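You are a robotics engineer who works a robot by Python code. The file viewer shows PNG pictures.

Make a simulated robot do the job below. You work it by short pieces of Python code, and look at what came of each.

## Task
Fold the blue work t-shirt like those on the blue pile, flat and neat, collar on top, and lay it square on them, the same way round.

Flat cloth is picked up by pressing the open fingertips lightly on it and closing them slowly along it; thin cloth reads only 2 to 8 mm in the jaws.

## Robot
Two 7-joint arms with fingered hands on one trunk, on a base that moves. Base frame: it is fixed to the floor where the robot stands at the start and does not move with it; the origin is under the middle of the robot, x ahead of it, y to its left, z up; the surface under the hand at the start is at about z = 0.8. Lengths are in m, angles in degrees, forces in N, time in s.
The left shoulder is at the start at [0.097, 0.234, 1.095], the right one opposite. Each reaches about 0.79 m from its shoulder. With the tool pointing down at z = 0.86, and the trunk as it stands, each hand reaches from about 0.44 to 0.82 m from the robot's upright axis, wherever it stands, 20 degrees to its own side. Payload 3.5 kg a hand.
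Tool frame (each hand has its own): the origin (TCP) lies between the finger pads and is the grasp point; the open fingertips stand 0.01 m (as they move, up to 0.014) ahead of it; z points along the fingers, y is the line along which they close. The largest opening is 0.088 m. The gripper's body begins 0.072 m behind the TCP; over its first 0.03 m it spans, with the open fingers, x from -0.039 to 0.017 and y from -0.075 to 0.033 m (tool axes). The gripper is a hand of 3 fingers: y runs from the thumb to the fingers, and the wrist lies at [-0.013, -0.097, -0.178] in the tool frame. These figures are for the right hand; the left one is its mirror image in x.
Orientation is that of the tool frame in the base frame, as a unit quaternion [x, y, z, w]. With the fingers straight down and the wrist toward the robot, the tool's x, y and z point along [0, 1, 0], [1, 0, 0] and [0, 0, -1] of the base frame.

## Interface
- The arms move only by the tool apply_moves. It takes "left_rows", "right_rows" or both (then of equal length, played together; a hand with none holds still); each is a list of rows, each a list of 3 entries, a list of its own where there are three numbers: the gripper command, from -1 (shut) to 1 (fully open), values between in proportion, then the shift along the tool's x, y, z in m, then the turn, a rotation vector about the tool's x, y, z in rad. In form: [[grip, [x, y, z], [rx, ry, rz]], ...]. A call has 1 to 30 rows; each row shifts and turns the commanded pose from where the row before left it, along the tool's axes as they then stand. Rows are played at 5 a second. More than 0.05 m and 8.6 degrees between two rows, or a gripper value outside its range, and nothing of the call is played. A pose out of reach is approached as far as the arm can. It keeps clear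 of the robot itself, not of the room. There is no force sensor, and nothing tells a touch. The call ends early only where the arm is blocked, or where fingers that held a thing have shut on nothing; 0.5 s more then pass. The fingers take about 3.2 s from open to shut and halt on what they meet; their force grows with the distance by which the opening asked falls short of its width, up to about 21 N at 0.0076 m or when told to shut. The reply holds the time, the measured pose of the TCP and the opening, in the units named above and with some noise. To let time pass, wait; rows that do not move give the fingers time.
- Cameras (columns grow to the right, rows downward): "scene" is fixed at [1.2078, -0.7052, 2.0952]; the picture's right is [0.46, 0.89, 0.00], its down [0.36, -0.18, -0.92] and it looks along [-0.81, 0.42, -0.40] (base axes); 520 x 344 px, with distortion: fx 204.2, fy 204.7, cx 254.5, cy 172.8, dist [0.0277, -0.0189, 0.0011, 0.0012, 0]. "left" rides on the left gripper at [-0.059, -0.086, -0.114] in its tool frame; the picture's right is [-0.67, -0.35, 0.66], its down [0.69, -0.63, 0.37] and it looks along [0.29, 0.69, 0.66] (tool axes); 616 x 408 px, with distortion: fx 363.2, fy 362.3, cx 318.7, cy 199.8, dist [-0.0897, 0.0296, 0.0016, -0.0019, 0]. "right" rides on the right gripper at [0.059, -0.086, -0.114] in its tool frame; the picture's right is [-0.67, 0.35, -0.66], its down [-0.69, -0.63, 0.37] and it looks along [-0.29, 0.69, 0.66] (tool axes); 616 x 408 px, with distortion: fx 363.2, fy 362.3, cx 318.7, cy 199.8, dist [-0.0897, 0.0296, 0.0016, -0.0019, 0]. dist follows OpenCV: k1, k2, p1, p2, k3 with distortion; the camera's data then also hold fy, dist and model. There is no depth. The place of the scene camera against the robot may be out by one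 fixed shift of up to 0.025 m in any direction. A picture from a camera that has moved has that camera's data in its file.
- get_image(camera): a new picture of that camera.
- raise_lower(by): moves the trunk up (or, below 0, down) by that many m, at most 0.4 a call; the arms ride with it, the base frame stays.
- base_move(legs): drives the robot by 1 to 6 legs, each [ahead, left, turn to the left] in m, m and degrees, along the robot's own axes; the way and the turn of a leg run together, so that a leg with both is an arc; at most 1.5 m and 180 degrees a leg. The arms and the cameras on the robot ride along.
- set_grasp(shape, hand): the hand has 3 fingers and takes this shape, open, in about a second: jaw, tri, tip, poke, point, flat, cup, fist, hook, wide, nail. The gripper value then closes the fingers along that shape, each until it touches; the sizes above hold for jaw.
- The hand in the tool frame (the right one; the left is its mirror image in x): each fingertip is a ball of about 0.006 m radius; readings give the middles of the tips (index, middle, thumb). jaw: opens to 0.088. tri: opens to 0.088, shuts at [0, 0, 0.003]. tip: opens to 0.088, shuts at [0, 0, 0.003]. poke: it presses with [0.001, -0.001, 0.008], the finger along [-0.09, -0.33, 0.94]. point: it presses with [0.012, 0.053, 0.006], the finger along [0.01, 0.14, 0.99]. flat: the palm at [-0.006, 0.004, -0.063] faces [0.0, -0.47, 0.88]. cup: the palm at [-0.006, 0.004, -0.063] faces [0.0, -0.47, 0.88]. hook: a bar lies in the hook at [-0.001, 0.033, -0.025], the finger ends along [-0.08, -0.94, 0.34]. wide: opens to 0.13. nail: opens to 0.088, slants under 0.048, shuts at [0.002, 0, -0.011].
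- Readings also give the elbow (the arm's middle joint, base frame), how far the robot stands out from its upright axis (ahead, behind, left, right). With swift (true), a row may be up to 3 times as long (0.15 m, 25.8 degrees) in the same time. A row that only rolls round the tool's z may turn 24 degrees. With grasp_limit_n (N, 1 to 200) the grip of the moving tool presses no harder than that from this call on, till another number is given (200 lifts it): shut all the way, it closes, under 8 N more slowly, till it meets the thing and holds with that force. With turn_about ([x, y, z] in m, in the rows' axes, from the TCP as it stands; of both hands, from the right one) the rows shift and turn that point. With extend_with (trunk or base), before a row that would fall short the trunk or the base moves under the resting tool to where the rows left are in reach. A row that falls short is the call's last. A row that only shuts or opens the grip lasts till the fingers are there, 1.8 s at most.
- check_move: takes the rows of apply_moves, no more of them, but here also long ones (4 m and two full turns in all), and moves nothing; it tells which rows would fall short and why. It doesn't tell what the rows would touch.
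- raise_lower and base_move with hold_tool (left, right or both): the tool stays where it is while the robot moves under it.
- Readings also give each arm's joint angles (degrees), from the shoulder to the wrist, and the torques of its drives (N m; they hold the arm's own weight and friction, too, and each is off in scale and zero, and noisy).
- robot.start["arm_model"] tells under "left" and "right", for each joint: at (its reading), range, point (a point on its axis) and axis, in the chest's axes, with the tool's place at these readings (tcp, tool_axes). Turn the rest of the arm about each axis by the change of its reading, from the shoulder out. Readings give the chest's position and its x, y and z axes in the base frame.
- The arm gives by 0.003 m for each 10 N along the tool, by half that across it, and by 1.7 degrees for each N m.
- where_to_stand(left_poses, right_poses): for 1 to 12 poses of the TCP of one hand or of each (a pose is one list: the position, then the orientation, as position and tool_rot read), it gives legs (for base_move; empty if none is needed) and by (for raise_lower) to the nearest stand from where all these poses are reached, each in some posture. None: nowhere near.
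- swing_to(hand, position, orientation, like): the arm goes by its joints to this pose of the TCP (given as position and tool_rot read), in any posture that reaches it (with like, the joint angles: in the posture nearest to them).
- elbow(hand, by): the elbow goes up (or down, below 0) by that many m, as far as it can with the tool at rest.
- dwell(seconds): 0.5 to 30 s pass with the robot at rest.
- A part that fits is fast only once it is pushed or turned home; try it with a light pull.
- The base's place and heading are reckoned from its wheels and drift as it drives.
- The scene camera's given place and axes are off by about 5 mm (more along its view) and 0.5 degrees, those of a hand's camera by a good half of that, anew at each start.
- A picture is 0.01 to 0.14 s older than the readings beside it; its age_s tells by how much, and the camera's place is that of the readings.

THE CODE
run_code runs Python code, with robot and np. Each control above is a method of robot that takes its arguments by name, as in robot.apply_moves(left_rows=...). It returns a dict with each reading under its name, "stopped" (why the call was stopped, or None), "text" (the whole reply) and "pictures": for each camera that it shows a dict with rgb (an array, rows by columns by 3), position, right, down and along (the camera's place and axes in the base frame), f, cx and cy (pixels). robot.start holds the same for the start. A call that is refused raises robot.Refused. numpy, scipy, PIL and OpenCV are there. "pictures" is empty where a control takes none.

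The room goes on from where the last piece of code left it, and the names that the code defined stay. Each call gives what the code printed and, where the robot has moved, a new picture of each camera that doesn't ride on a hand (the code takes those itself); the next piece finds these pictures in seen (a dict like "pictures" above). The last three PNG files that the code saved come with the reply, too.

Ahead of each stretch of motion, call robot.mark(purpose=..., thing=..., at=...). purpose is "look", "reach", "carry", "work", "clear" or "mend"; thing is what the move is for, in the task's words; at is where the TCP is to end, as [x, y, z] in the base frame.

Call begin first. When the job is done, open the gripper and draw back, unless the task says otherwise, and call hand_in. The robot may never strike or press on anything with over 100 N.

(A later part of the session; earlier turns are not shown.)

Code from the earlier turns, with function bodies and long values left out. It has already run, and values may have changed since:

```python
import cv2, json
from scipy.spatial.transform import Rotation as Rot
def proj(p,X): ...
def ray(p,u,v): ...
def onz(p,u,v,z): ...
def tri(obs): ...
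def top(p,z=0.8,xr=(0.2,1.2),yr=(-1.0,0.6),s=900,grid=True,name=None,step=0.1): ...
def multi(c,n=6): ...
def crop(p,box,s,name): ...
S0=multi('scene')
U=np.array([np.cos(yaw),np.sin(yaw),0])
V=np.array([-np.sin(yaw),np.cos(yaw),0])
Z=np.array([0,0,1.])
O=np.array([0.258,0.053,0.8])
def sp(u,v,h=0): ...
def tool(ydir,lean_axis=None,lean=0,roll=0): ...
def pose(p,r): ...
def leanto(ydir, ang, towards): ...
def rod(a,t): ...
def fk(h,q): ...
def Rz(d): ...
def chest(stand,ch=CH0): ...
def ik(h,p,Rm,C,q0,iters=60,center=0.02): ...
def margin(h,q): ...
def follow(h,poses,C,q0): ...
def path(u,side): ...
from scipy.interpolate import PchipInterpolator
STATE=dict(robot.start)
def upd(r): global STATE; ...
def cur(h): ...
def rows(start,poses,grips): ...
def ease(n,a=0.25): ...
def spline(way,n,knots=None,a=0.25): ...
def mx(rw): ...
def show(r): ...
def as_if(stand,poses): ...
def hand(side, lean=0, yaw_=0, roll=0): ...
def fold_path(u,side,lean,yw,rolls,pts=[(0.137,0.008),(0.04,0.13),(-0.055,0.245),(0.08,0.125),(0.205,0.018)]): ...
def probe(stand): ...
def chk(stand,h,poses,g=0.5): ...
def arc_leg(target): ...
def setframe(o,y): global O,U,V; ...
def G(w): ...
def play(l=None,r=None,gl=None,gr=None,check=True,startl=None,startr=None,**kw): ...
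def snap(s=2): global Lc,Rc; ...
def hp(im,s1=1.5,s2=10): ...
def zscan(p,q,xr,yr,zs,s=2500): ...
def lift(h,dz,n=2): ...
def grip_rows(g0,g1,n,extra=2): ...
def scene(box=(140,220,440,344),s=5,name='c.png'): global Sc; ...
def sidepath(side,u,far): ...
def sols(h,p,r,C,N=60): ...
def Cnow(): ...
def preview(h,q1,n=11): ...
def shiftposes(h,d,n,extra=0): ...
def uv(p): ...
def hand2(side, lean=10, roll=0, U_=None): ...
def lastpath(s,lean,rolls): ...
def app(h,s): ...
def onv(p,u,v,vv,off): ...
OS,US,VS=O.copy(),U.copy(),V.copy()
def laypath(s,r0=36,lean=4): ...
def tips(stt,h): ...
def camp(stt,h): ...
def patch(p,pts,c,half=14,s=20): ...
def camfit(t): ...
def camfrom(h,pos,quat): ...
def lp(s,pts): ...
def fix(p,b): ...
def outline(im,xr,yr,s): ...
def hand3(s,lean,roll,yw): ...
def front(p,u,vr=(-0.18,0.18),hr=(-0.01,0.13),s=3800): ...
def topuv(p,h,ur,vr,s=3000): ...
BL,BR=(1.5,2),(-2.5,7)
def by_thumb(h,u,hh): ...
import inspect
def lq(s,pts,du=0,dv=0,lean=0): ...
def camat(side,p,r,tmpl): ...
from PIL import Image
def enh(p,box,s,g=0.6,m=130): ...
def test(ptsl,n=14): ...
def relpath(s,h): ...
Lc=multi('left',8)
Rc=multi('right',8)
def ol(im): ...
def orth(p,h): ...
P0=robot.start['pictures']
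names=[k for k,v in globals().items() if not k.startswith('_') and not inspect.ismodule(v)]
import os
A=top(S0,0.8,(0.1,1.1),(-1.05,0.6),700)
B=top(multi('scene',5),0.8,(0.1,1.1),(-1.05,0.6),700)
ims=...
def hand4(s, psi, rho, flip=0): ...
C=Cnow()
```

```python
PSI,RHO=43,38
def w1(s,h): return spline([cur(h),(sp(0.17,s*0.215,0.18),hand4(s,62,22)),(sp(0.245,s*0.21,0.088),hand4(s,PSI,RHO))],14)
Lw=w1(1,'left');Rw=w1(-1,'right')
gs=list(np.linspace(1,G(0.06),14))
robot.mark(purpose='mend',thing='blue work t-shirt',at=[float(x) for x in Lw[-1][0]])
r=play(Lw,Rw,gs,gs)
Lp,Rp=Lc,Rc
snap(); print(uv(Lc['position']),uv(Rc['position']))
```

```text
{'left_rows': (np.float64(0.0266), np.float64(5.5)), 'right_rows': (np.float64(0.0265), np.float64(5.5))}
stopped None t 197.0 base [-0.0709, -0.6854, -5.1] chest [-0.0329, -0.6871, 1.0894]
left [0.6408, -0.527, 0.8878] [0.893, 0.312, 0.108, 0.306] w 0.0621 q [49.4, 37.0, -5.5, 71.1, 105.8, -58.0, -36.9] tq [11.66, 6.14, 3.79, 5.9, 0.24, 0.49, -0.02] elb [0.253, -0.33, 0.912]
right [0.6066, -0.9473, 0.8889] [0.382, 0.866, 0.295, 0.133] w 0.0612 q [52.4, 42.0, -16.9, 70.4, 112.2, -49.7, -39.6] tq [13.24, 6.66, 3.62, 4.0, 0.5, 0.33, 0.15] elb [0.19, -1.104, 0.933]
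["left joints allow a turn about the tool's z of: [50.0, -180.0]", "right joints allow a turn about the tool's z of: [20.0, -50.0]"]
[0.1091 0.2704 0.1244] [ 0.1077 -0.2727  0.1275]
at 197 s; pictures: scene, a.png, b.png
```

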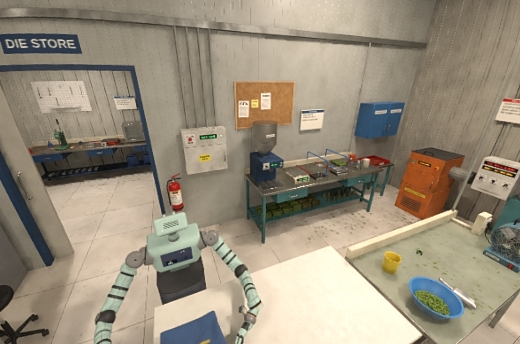

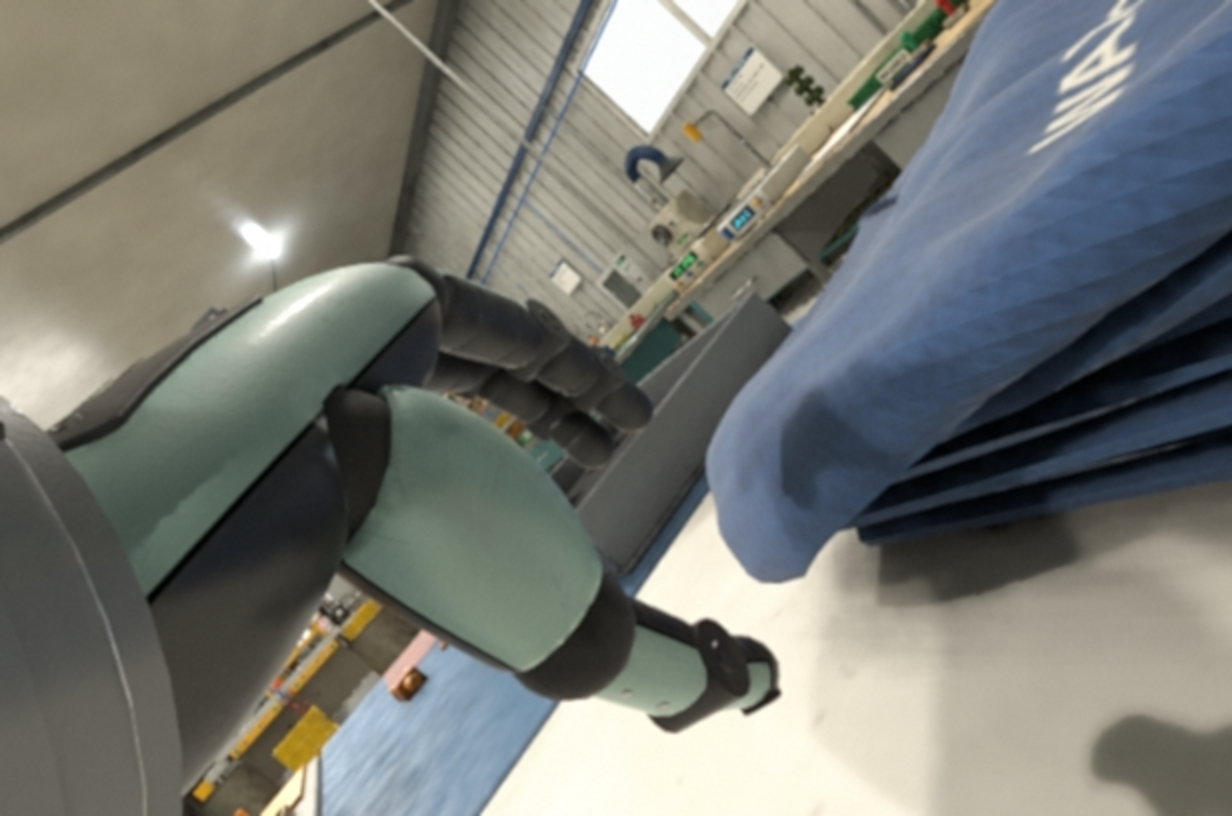

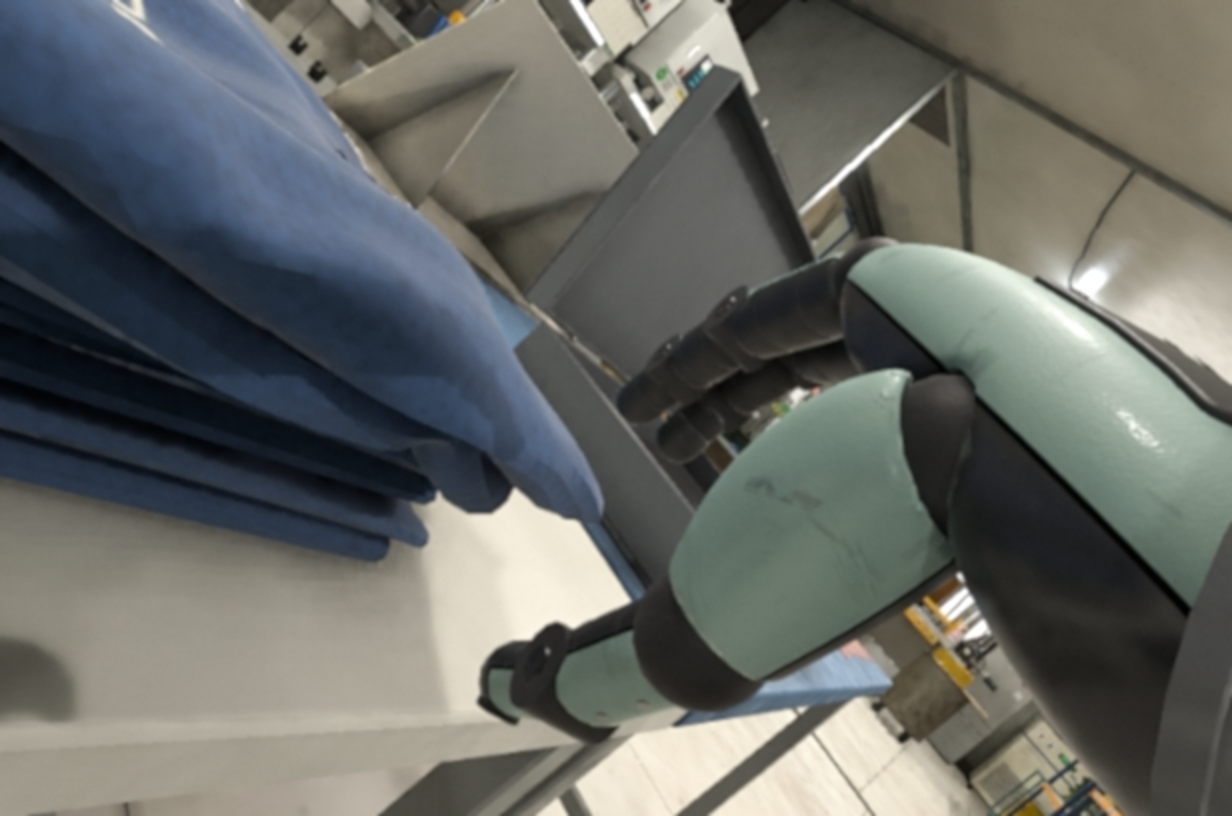

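```python
Lc=multi('left',8);Rc=multi('right',8); L_,R_=fix(Lc,BL),fix(Rc,BR); L20,R20=Lp,Rp; L21,R21=Lc,Rc
def side(p,v,ur=(0.10,0.40),hr=(-0.01,0.13),s=4200):
    H=int((hr[1]-hr[0])*s);W=int((ur[1]-ur[0])*s)
    hh=hr[1]-(np.arange(H)+.5)/s; uu=ur[0]+(np.arange(W)+.5)/s
    X=O+v*V+hh[:,None,None]*Z+uu[None,:,None]*U
    q=proj(p,X).astype(np.float32); im=cv2.remap((255*np.clip(p['rgb']/170.,0,1)**0.6).astype(np.uint8),q[...,0],q[...,1],cv2.INTER_CUBIC); ov=im.copy()
    for x in np.arange(0,hr[1],0.02):
        r=int((hr[1]-x)*s); cv2.line(ov,(0,r),(W,r),(255,0,0),1); cv2.putText(ov,f'{x:.2f}',(2,r-2),0,0.5,(255,0,0),2)
    for y in np.arange(np.ceil(ur[0]/0.05)*0.05,ur[1],0.05):
        c=int((y-ur[0])*s); cv2.line(ov,(c,0),(c,H),(255,0,0),1); cv2.putText(ov,f'{y:.2f}',(c+2,14),0,0.5,(255,0,0),2)
    return cv2.addWeighted(im,.55,ov,.45,0)
Image.fromarray(np.vstack([side(L_,0.17),side(L_,0.141)])).save('a.png')
Image.fromarray(np.vstack([side(R_,-0.17),side(R_,-0.14)])).save('b.png')
X,e=tri([(R_,598/2,515/2),(fix(R20,BR),574/2,272/2)]); print('right corner',uv(X),e)
X,e=tri([(L_,780/2,581/2),(fix(L20,BL),724/2,290/2)]); print('left corner',uv(X),e)
X,e=tri([(L_,1030/2,153/2),(fix(L20,BL),907/2,303/2)]); print('W',uv(X),e)
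```

```text
right corner [ 0.3211 -0.1723  0.0645] [array([-1.8, -0.5]), array([ 0.9, -0.1])]
left corner [0.33   0.1632 0.0232] [array([-9.1,  1.6]), array([4.5, 0.8])]
W [0.1957 0.0953 0.078 ] [array([ 2.5, -0.6]), array([-0.9, -0.6])]
at 197 s; pictures: a.png, b.png
```

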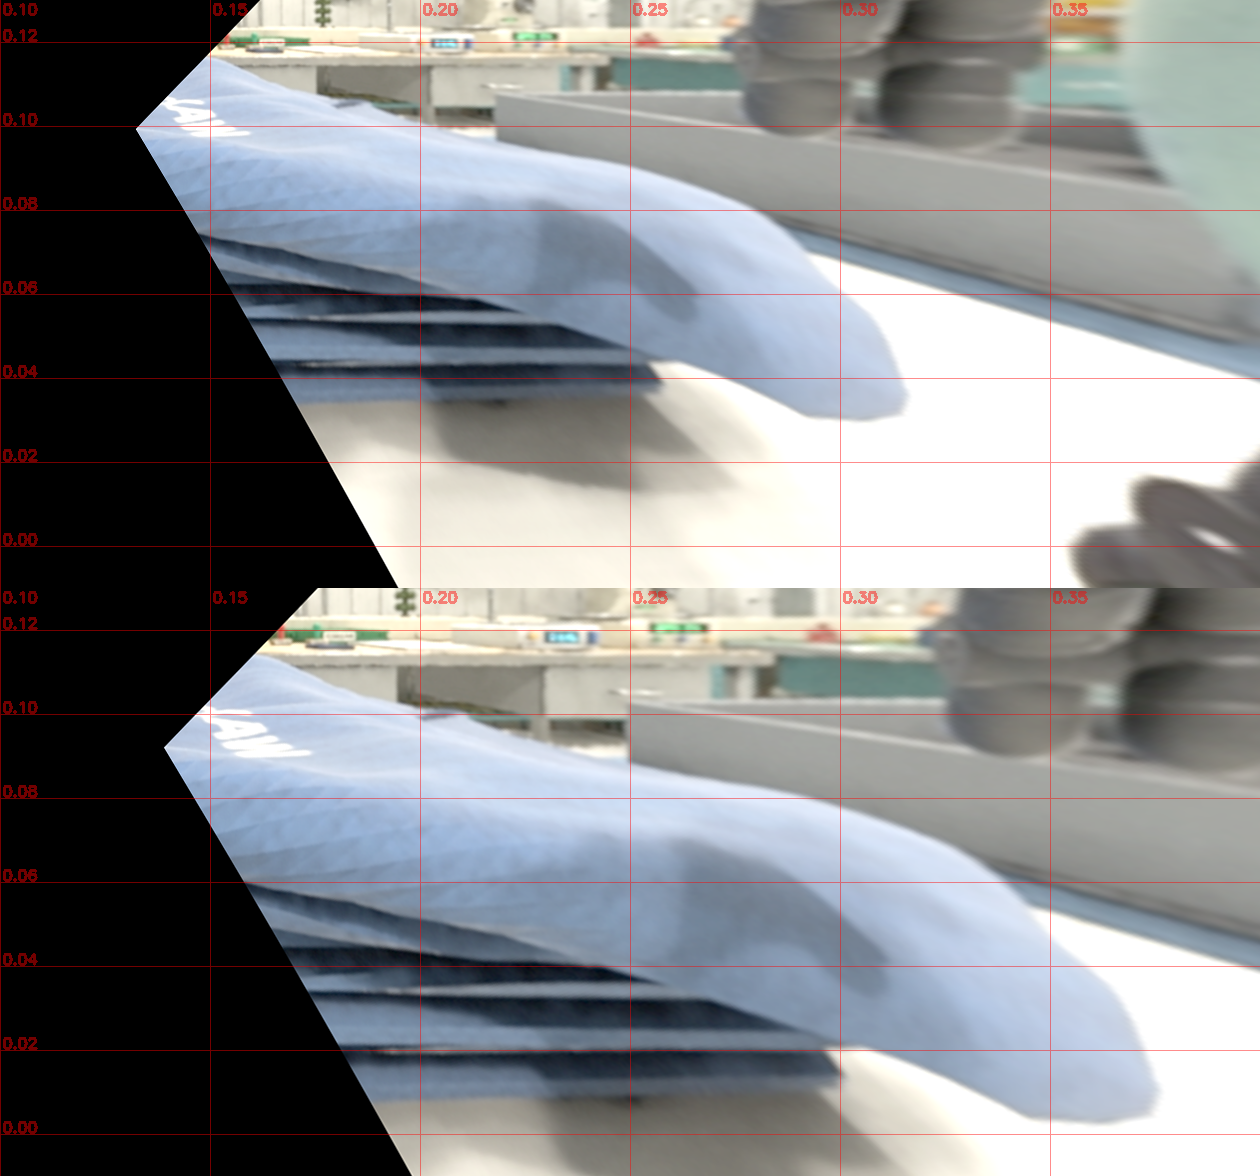

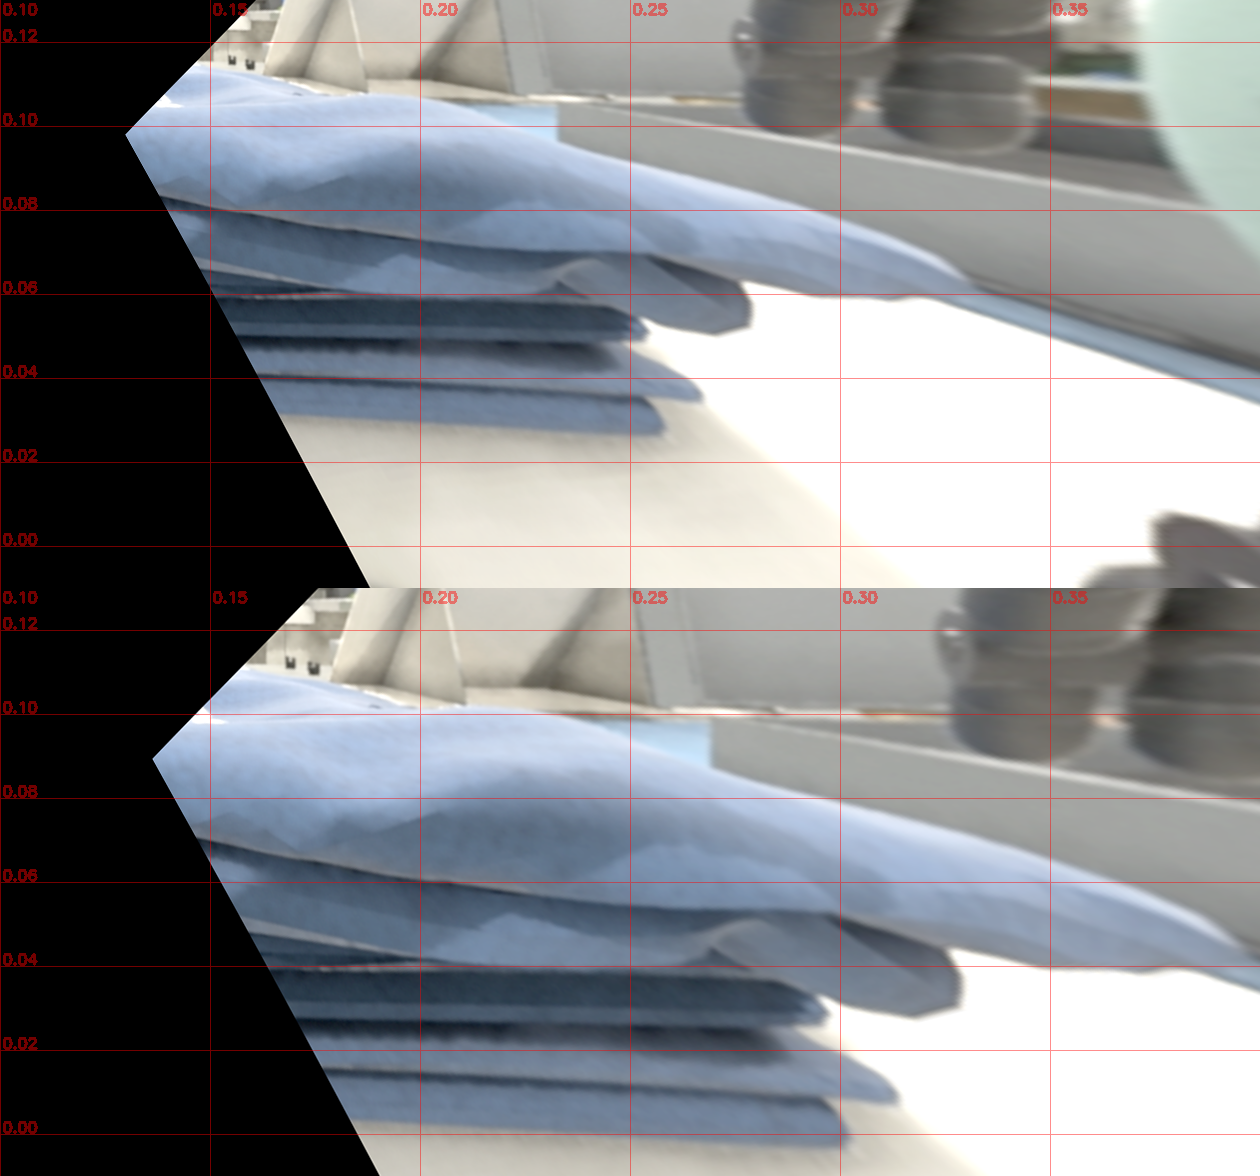

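```python
RHO=47
Lw=spline([cur('left'),(sp(0.255,0.19,0.056),hand4(1,PSI,RHO)),(sp(0.295,0.139,0.053),hand4(1,PSI,RHO))],10)
Rw=spline([cur('right'),(sp(0.265,-0.188,0.07),hand4(-1,PSI,RHO)),(sp(0.298,-0.152,0.068),hand4(-1,PSI,RHO))],10)
C=Cnow()
for h,W in(('left',Lw),('right',Rw)):
    q,e,pts_=follow(h,W,C,np.array(STATE[h+'_joint angles']))[-1]; print(h,q.round(0),e,uv(pts_[3]),uv(pts_[5]))
print(robot.check_move(left_rows=rows(cur('left'),Lw,0.5),right_rows=rows(cur('right'),Rw,0.4))['text'])
```

```text
left [ 59.  16.  13.  47. 101. -60. -63.] 1.6346929302507196e-05 [-0.116   0.2702  0.1082] [0.1705 0.2911 0.1035]
right [ 61.  18.   9.  45. 104. -59. -62.] 2.0956414704414757e-05 [-0.1133 -0.2866  0.1205] [ 0.1735 -0.304   0.1185]
every row is in reach
left fingertips at the last pose, as now bent (base frame): [[0.697, -0.626, 0.877], [0.708, -0.617, 0.877], [0.67, -0.584, 0.825]]
right fingertips at the last pose, as now bent (base frame): [[0.681, -0.87, 0.891], [0.69, -0.881, 0.892], [0.648, -0.907, 0.839]]
at 197 s; pictures: scene
```

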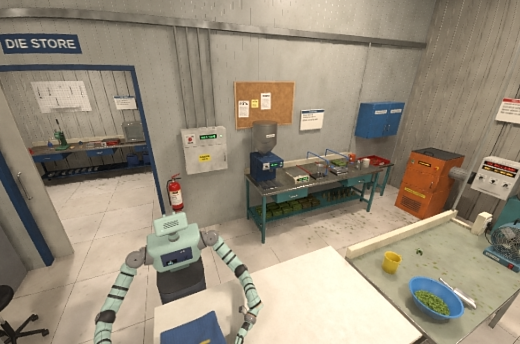

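```python
robot.mark(purpose='mend',thing='blue work t-shirt',at=[float(x) for x in Lw[-1][0]])
gl_=list(np.linspace(G(0.062),G(0.074),5)[1:])+[G(0.074)]*6
r=play(Lw,Rw,gl_,G(0.06))
for h in('left','right'): print(h,[uv(t) for t in tips(STATE,h)])
snap()
```

```text
{'left_rows': (np.float64(0.0162), np.float64(2.5)), 'right_rows': (np.float64(0.0132), np.float64(2.2))}
stopped None t 199.5 base [-0.0709, -0.6854, -5.1] chest [-0.0327, -0.687, 1.0894]
left [0.6841, -0.6012, 0.8527] [0.867, 0.3, 0.132, 0.376] w 0.0758 q [57.6, 21.6, 0.6, 49.3, 110.7, -53.6, -63.5] tq [14.15, 3.56, 2.31, 6.98, 0.35, 0.32, -0.05] elb [0.282, -0.414, 0.91]
right [0.6648, -0.8921, 0.867] [0.372, 0.839, 0.364, 0.161] w 0.0593 q [60.5, 25.3, -8.7, 47.5, 118.4, -49.5, -64.5] tq [15.69, 3.9, 1.55, 5.0, 0.57, 0.19, 0.09] elb [0.237, -1.023, 0.927]
["left joints allow a turn about the tool's z of: [20.0, -20.0]", "right joints allow a turn about the tool's z of: [20.0, -20.0]"]
left [array([0.3127, 0.1126, 0.0819]), array([0.3228, 0.1224, 0.082 ]), array([0.276 , 0.1596, 0.0189])]
right [array([ 0.3144, -0.1283,  0.0902]), array([ 0.3238, -0.1387,  0.0911]), array([ 0.2832, -0.1685,  0.0379])]
at 200 s; pictures: scene, a.png, b.png
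```

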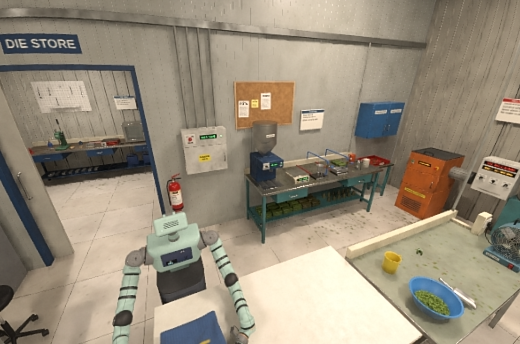

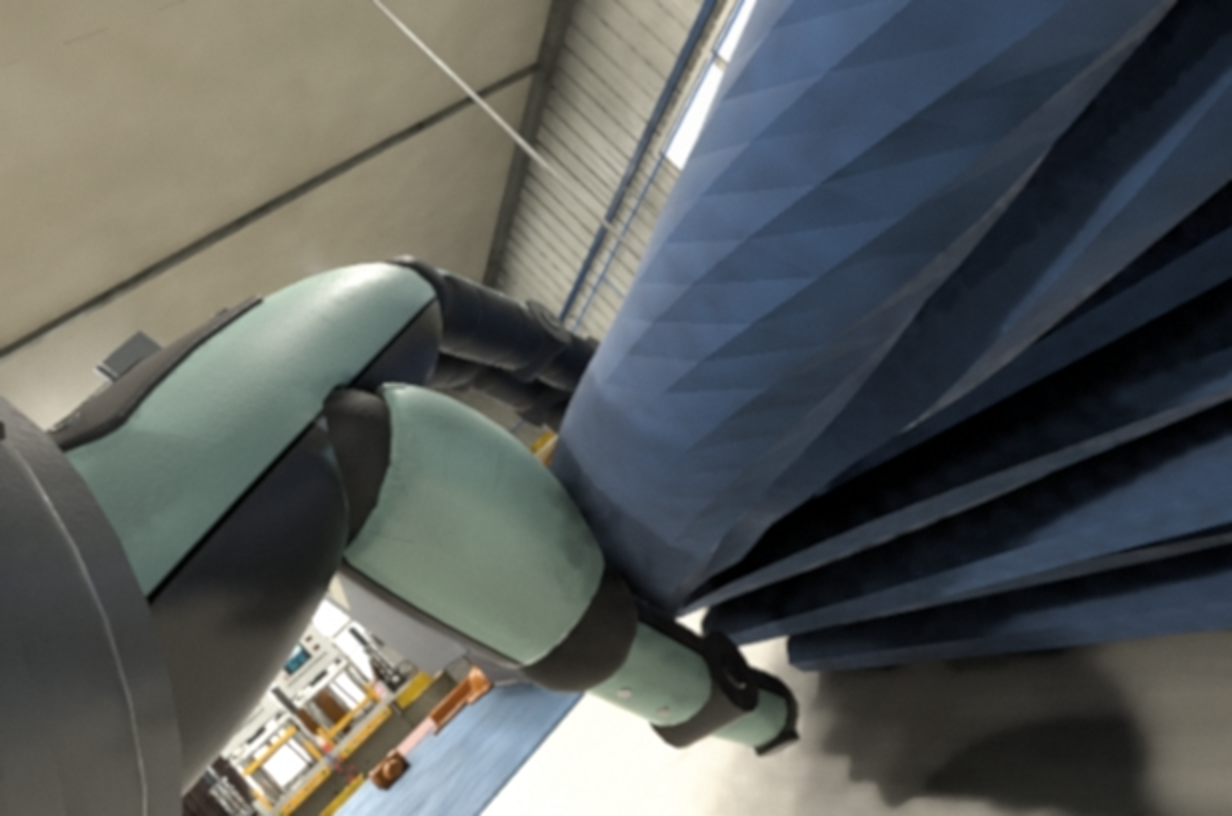

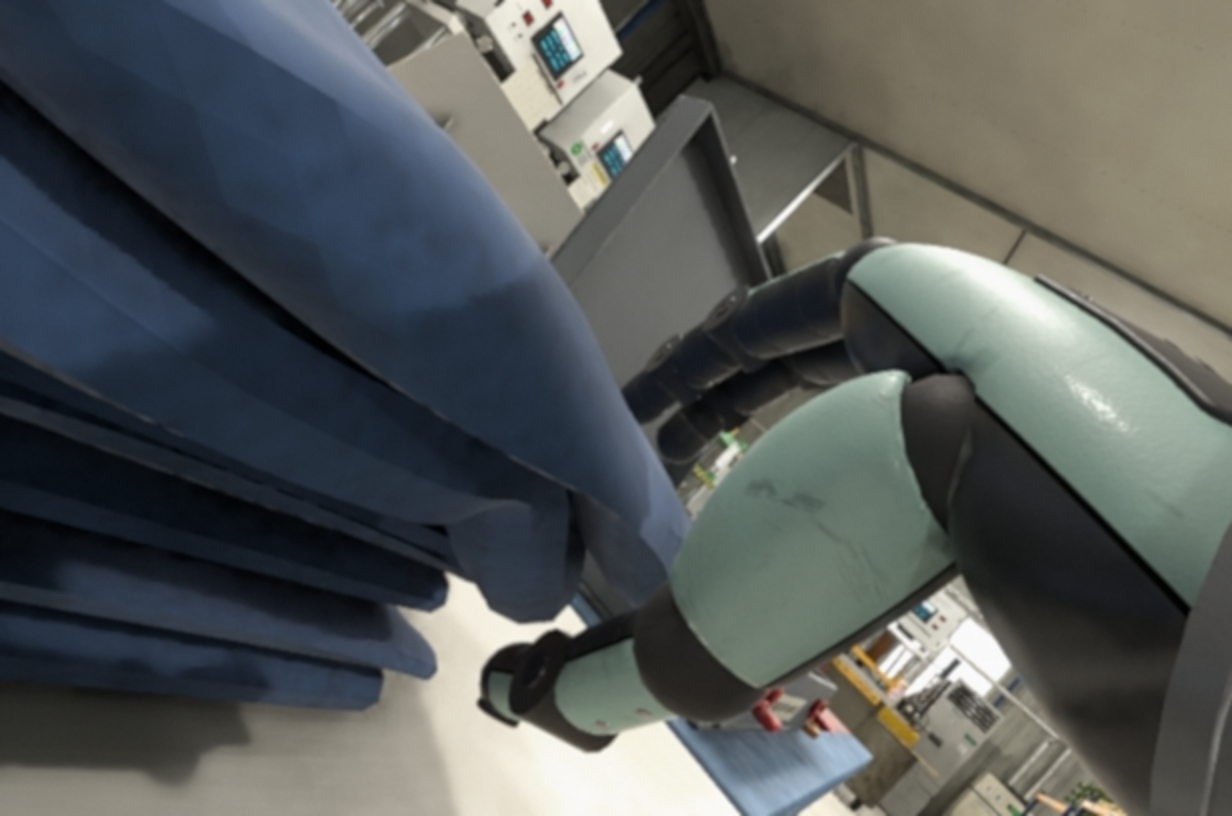

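```python
L22,R22=Lc,Rc
for n,a,b in[('hem low',(478,512),(530,621)),('hem right',(509,492),(575,590)),('hem notch',(412,447),(447,528)),('pile top corner',(433,497),(444,600)),('pile bottom corner',(386,556),(380,700))]:
    X,e=tri([(fix(R21,BR),a[0]/2,a[1]/2),(fix(R22,BR),b[0]/2,b[1]/2)]); print(n,uv(X),e)
X,e=tri([(fix(L21,BL),860/2,540/2),(fix(L22,BL),790/2,662/2)]); print('left pile bottom corner',uv(X),e)
Image.fromarray(np.hstack([enh(L22,(250,170,450,390),4),enh(R22,(180,170,380,390),4)])).save('a.png')
```

```text
hem low [ 0.2948 -0.1569  0.0417] [array([ 0.1, -0.7]), array([-0.1,  1.2])]
hem right [ 0.2982 -0.1575  0.0523] [array([-0., -0.]), array([0. , 0.1])]
hem notch [ 0.2547 -0.1528  0.0526] [array([-0. ,  0.2]), array([-0. , -0.3])]
pile top corner [ 0.3044 -0.1341  0.0257] [array([ 0.2, -0.8]), array([-0.2,  1.4])]
pile bottom corner [ 0.2963 -0.1445  0.005 ] [array([ 0.5, -0.8]), array([-0.7,  1.3])]
left pile bottom corner [0.3164 0.1301 0.0052] [array([-0.1, -0.4]), array([0.1, 0.7])]
at 200 s; pictures: a.png
```

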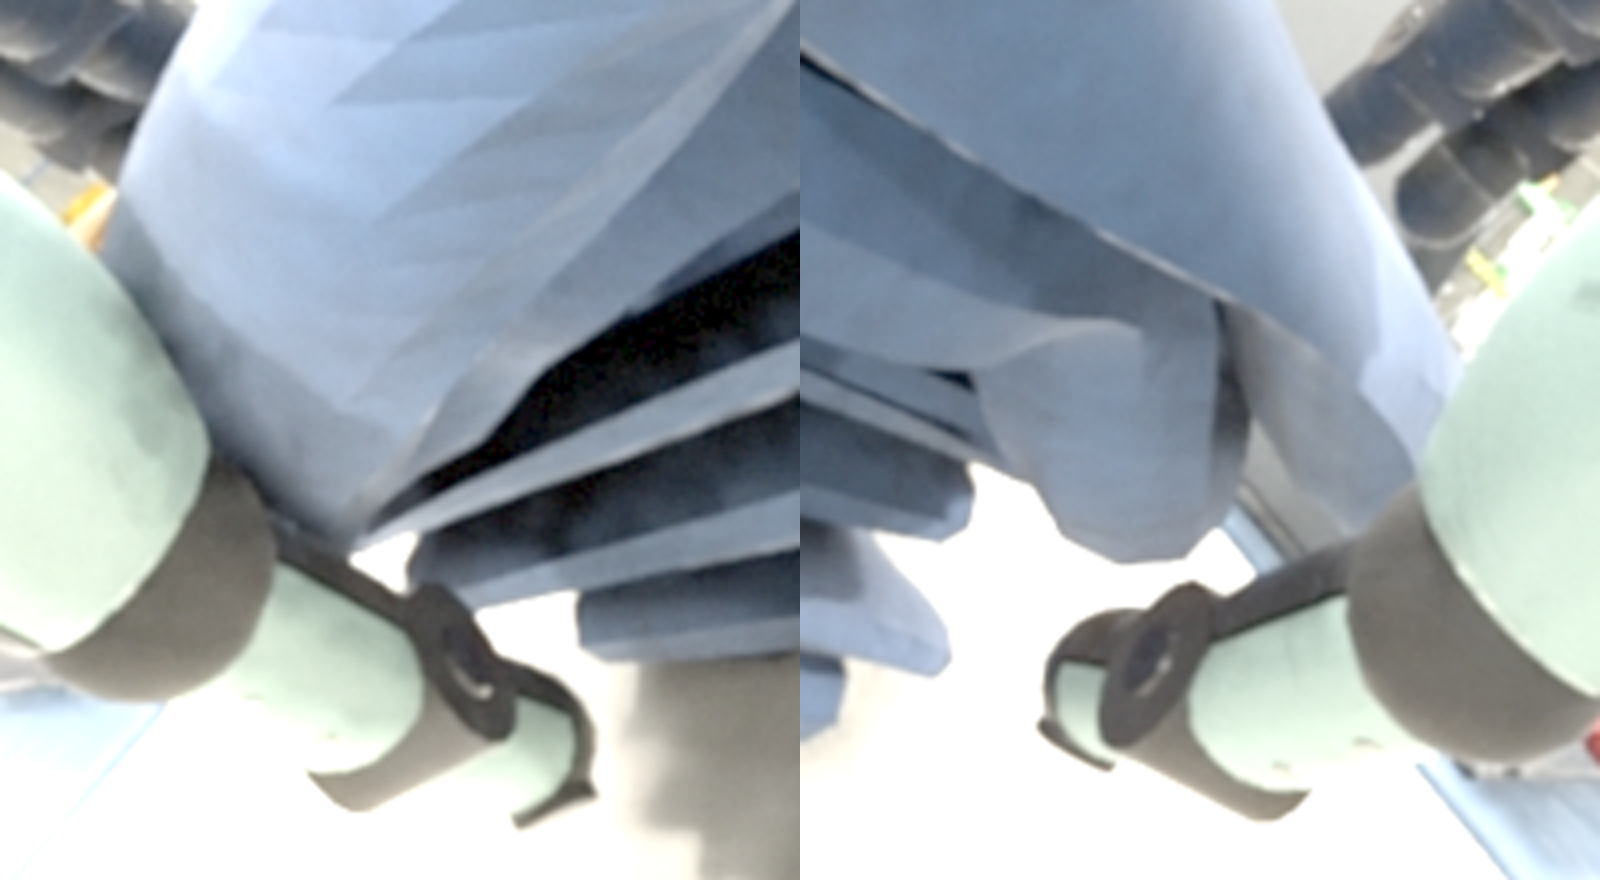

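```python
def close_by_thumb(h,way,w0,n=12,extra=2):
    p0,r0=cur(h); y=r0.apply([0,1,0]); t0=p0-y*(w0/2+0.006)
    Pp=np.array([t0]+[sp(*w) for w in way]); f=PchipInterpolator(np.linspace(0,1,len(Pp)),Pp)
    out=[];gs=[]
    for i in range(1,n+1):
        w=w0*(1-i/n); out.append((f(i/n)+y*(max(w,0.004)/2+0.006),r0)); gs.append(G(w))
    return out+[out[-1]]*extra,gs+[-1]*extra
Lw,gl_=close_by_thumb('left',[(0.284,0.161,0.046),(0.290,0.157,0.075)],0.075,14)
Rw,gr_=close_by_thumb('right',[(0.296,-0.171,0.062),(0.298,-0.162,0.081)],0.059,14)
print(uv(Lw[-1][0]),uv(Rw[-1][0]))
robot.mark(purpose='mend',thing='blue work t-shirt',at=[float(x) for x in Lw[-1][0]])
r=play(Lw,Rw,gl_,gr_,grasp_limit_n=14)
for h in('left','right'): print(h,[uv(t) for t in tips(STATE,h)])
snap()
```

```text
[0.2937 0.153  0.0808] [ 0.3017 -0.158   0.0868]
{'left_rows': (np.float64(0.0039), np.float64(0.0)), 'right_rows': (np.float64(0.0032), np.float64(0.0))}
stopped None t 203.3 base [-0.0709, -0.6854, -5.1] chest [-0.0327, -0.6872, 1.0894]
left [0.684, -0.5889, 0.8811] [0.866, 0.3, 0.132, 0.377] w 0.0 q [57.4, 24.6, -0.5, 53.9, 109.6, -54.3, -57.0] tq [13.1, 4.39, 2.53, 6.61, 0.26, 0.33, -0.1] elb [0.283, -0.4, 0.914]
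right [0.6668, -0.899, 0.8872] [0.372, 0.837, 0.368, 0.161] w 0.0 q [61.4, 26.9, -8.8, 48.9, 118.1, -50.2, -61.4] tq [15.01, 4.25, 2.01, 4.7, 0.54, 0.14, 0.05] elb [0.239, -1.029, 0.934]
["left joints allow a turn about the tool's z of: [20.0, -20.0]", "right joints allow a turn about the tool's z of: [20.0, -20.0]"]
left [array([0.2941, 0.1445, 0.0815]), array([0.3053, 0.1533, 0.0813]), array([0.2902, 0.1566, 0.0691])]
right [array([ 0.2999, -0.1525,  0.0865]), array([ 0.3126, -0.1621,  0.0867]), array([ 0.2987, -0.1629,  0.0764])]
at 205 s; pictures: scene, a.png, b.png
```

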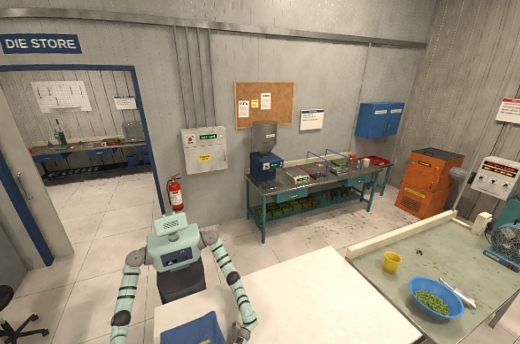

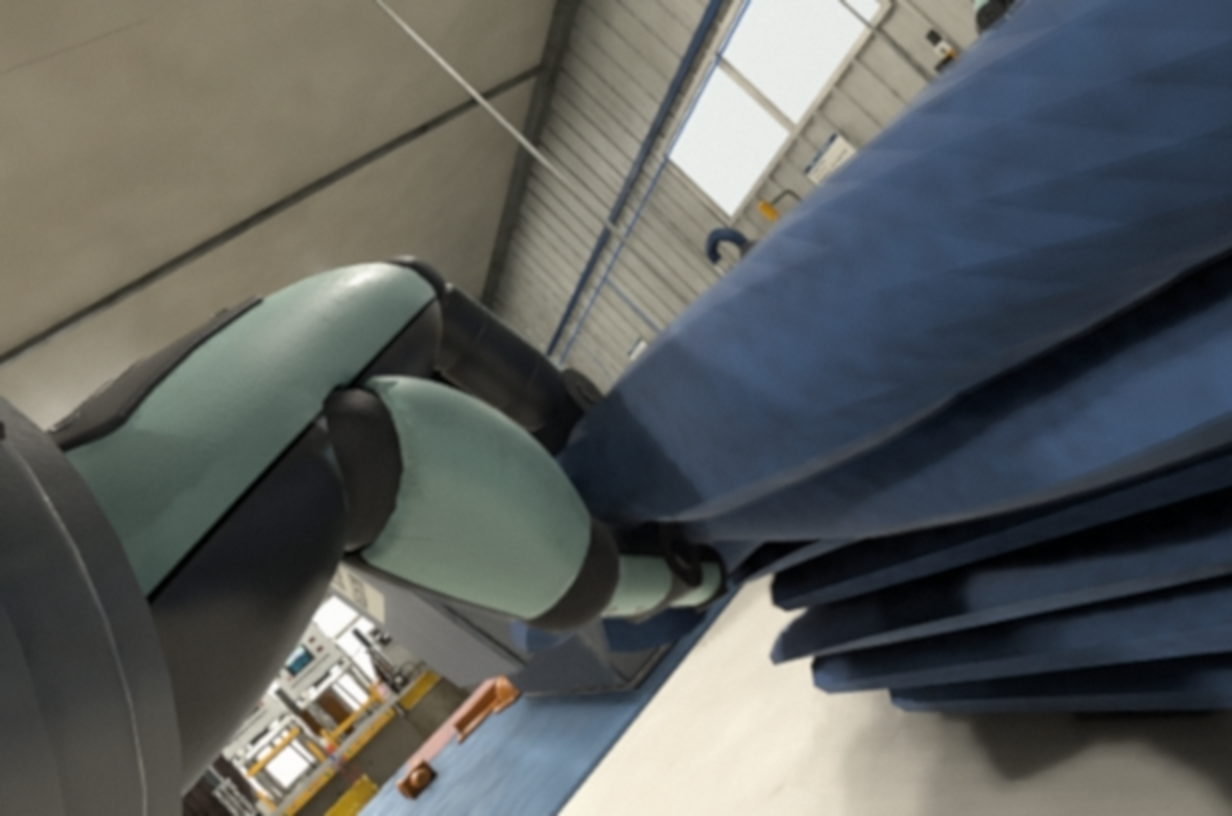

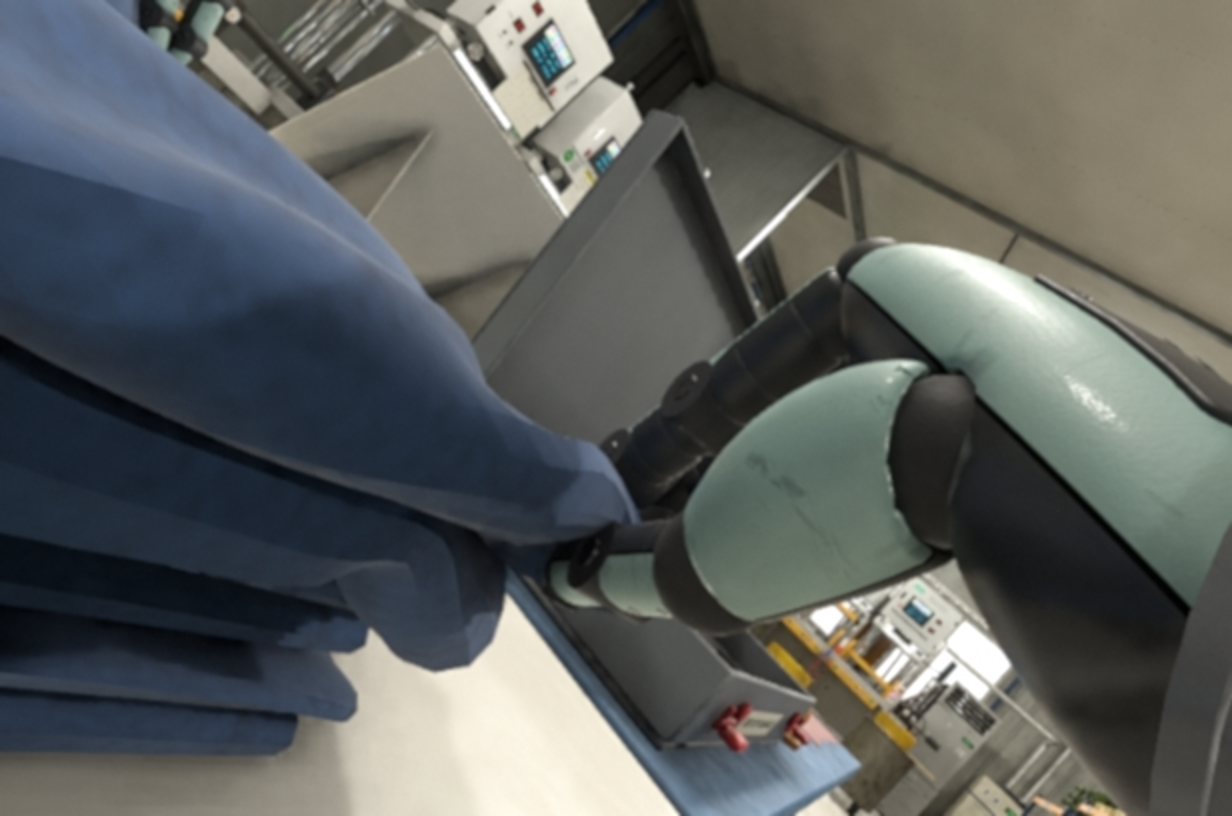

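```python
Lc=multi('left',8);Rc=multi('right',8); L23,R23=Lc,Rc
Image.fromarray(enh(Lc,(240,150,616,370),4,0.6,140)).save('a.png')
Image.fromarray(enh(Rc,(100,150,420,370),4,0.6,140)).save('b.png')
print(STATE['left_fingertips'],STATE['right_fingertips'])
for p,h in((Lc,'left'),(Rc,'right')): print([proj(p,t).round(0) for t in tips(STATE,h)])
print(r['text'][-600:])
```

```text
[[-0.005, 0.0043, 0.004], [0.0093, 0.0049, 0.005], [0.0004, -0.0126, 0.004]] [[0.0051, 0.0016, 0.0028], [-0.0107, 0.003, 0.0039], [-0.0011, -0.0115, 0.0035]]
[array([341., 253.]), array([320., 273.]), array([348., 292.])]
[array([291., 259.]), array([315., 280.]), array([288., 293.])]
, 0.003, 0.0039], [-0.0011, -0.0115, 0.0035]]
right_joint angles: [61.4, 26.9, -8.8, 48.9, 118.1, -50.2, -61.4]
right_joint torques: [15.01, 4.25, 2.01, 4.7, 0.54, 0.14, 0.05]
right_elbow: [0.239, -1.029, 0.934]
left joints allow a turn about the tool's z of: [20.0, -20.0]
right joints allow a turn about the tool's z of: [20.0, -20.0]
trunk travel left (down, up): [-0.17, 0.285]
robot x, y, heading: [-0.0709, -0.6854, -5.1]
stands out: [0.78, 0.24, 0.38, 0.38]
chest position: [-0.0327, -0.6872, 1.0894]
chest axes: [[0.9723, -0.088, -0.2165], [0.0902, 0.9959, 0.0001], [0.2156, -0.0196, 0.9763]]
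at 205 s; pictures: a.png, b.png
```

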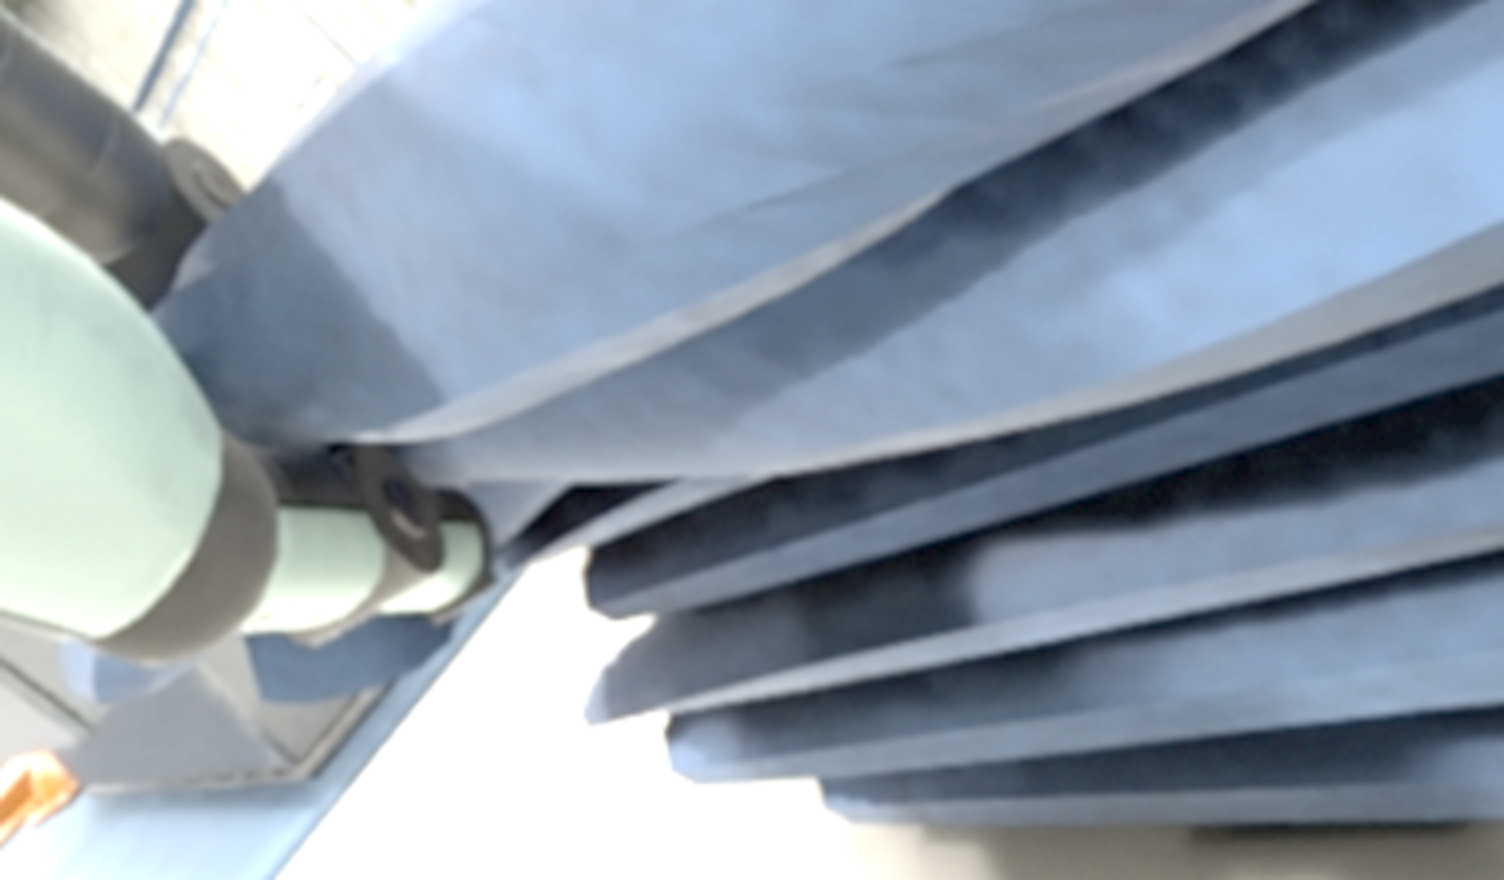

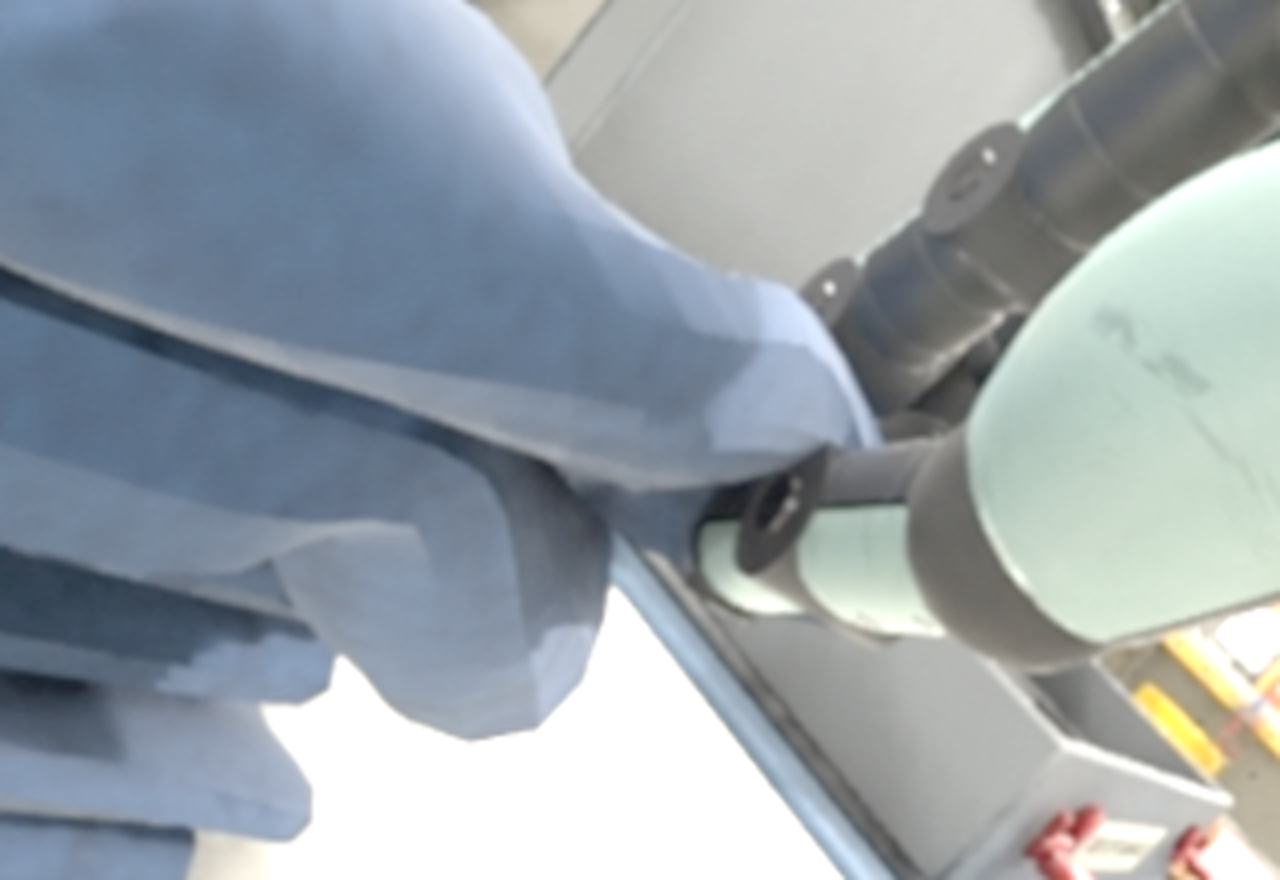

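```python
pl_,rl_=cur('left'); pr_,rr_=cur('right')
dl=0.016*V-0.004*U+0.003*Z; dr=-0.014*U+0.004*V+0.004*Z
k=[0,0,0.1,0.35,0.65,0.9,1]
Lw=[(pl_+dl*a,rl_) for a in k]; Rw=[(pr_+dr*a,rr_) for a in k]
robot.mark(purpose='mend',thing='blue work t-shirt',at=[float(x) for x in Lw[-1][0]])
r=play(Lw,Rw,[G(0.01),G(0.018)]+[G(0.026)]*5,[G(0.01),G(0.018)]+[G(0.026)]*5)
for h in('left','right'): print(h,[uv(t) for t in tips(STATE,h)])
Lc=multi('left',6);Rc=multi('right',6)
Image.fromarray(enh(Lc,(240,150,616,370),4,0.6,140)).save('a.png')
Image.fromarray(enh(Rc,(100,150,420,370),4,0.6,140)).save('b.png')
```

```text
{'left_rows': (np.float64(0.005), np.float64(0.0)), 'right_rows': (np.float64(0.0045), np.float64(0.0))}
stopped None t 207.8 base [-0.0709, -0.6854, -5.1] chest [-0.0327, -0.6869, 1.0894]
left [0.681, -0.5724, 0.8843] [0.867, 0.3, 0.132, 0.376] w 0.0276 q [56.4, 26.2, 0.2, 55.2, 110.7, -55.9, -56.0] tq [13.5, 4.64, 2.7, 6.22, 0.34, 0.35, -0.07] elb [0.28, -0.39, 0.914]
right [0.6532, -0.8942, 0.892] [0.372, 0.837, 0.367, 0.162] w 0.026 q [58.0, 28.5, -10.7, 56.9, 115.3, -47.4, -56.3] tq [14.71, 5.02, 2.56, 4.77, 0.66, 0.16, 0.11] elb [0.226, -1.04, 0.922]
["left joints allow a turn about the tool's z of: [30.0, -20.0]", "right joints allow a turn about the tool's z of: [20.0, -30.0]"]
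left [array([0.2963, 0.1539, 0.0968]), array([0.3061, 0.1625, 0.0955]), array([0.2811, 0.1773, 0.0685])]
right [array([ 0.2934, -0.1399,  0.1034]), array([ 0.3043, -0.1503,  0.1042]), array([ 0.2796, -0.1635,  0.0762])]
at 208 s; pictures: scene, a.png, b.png
```

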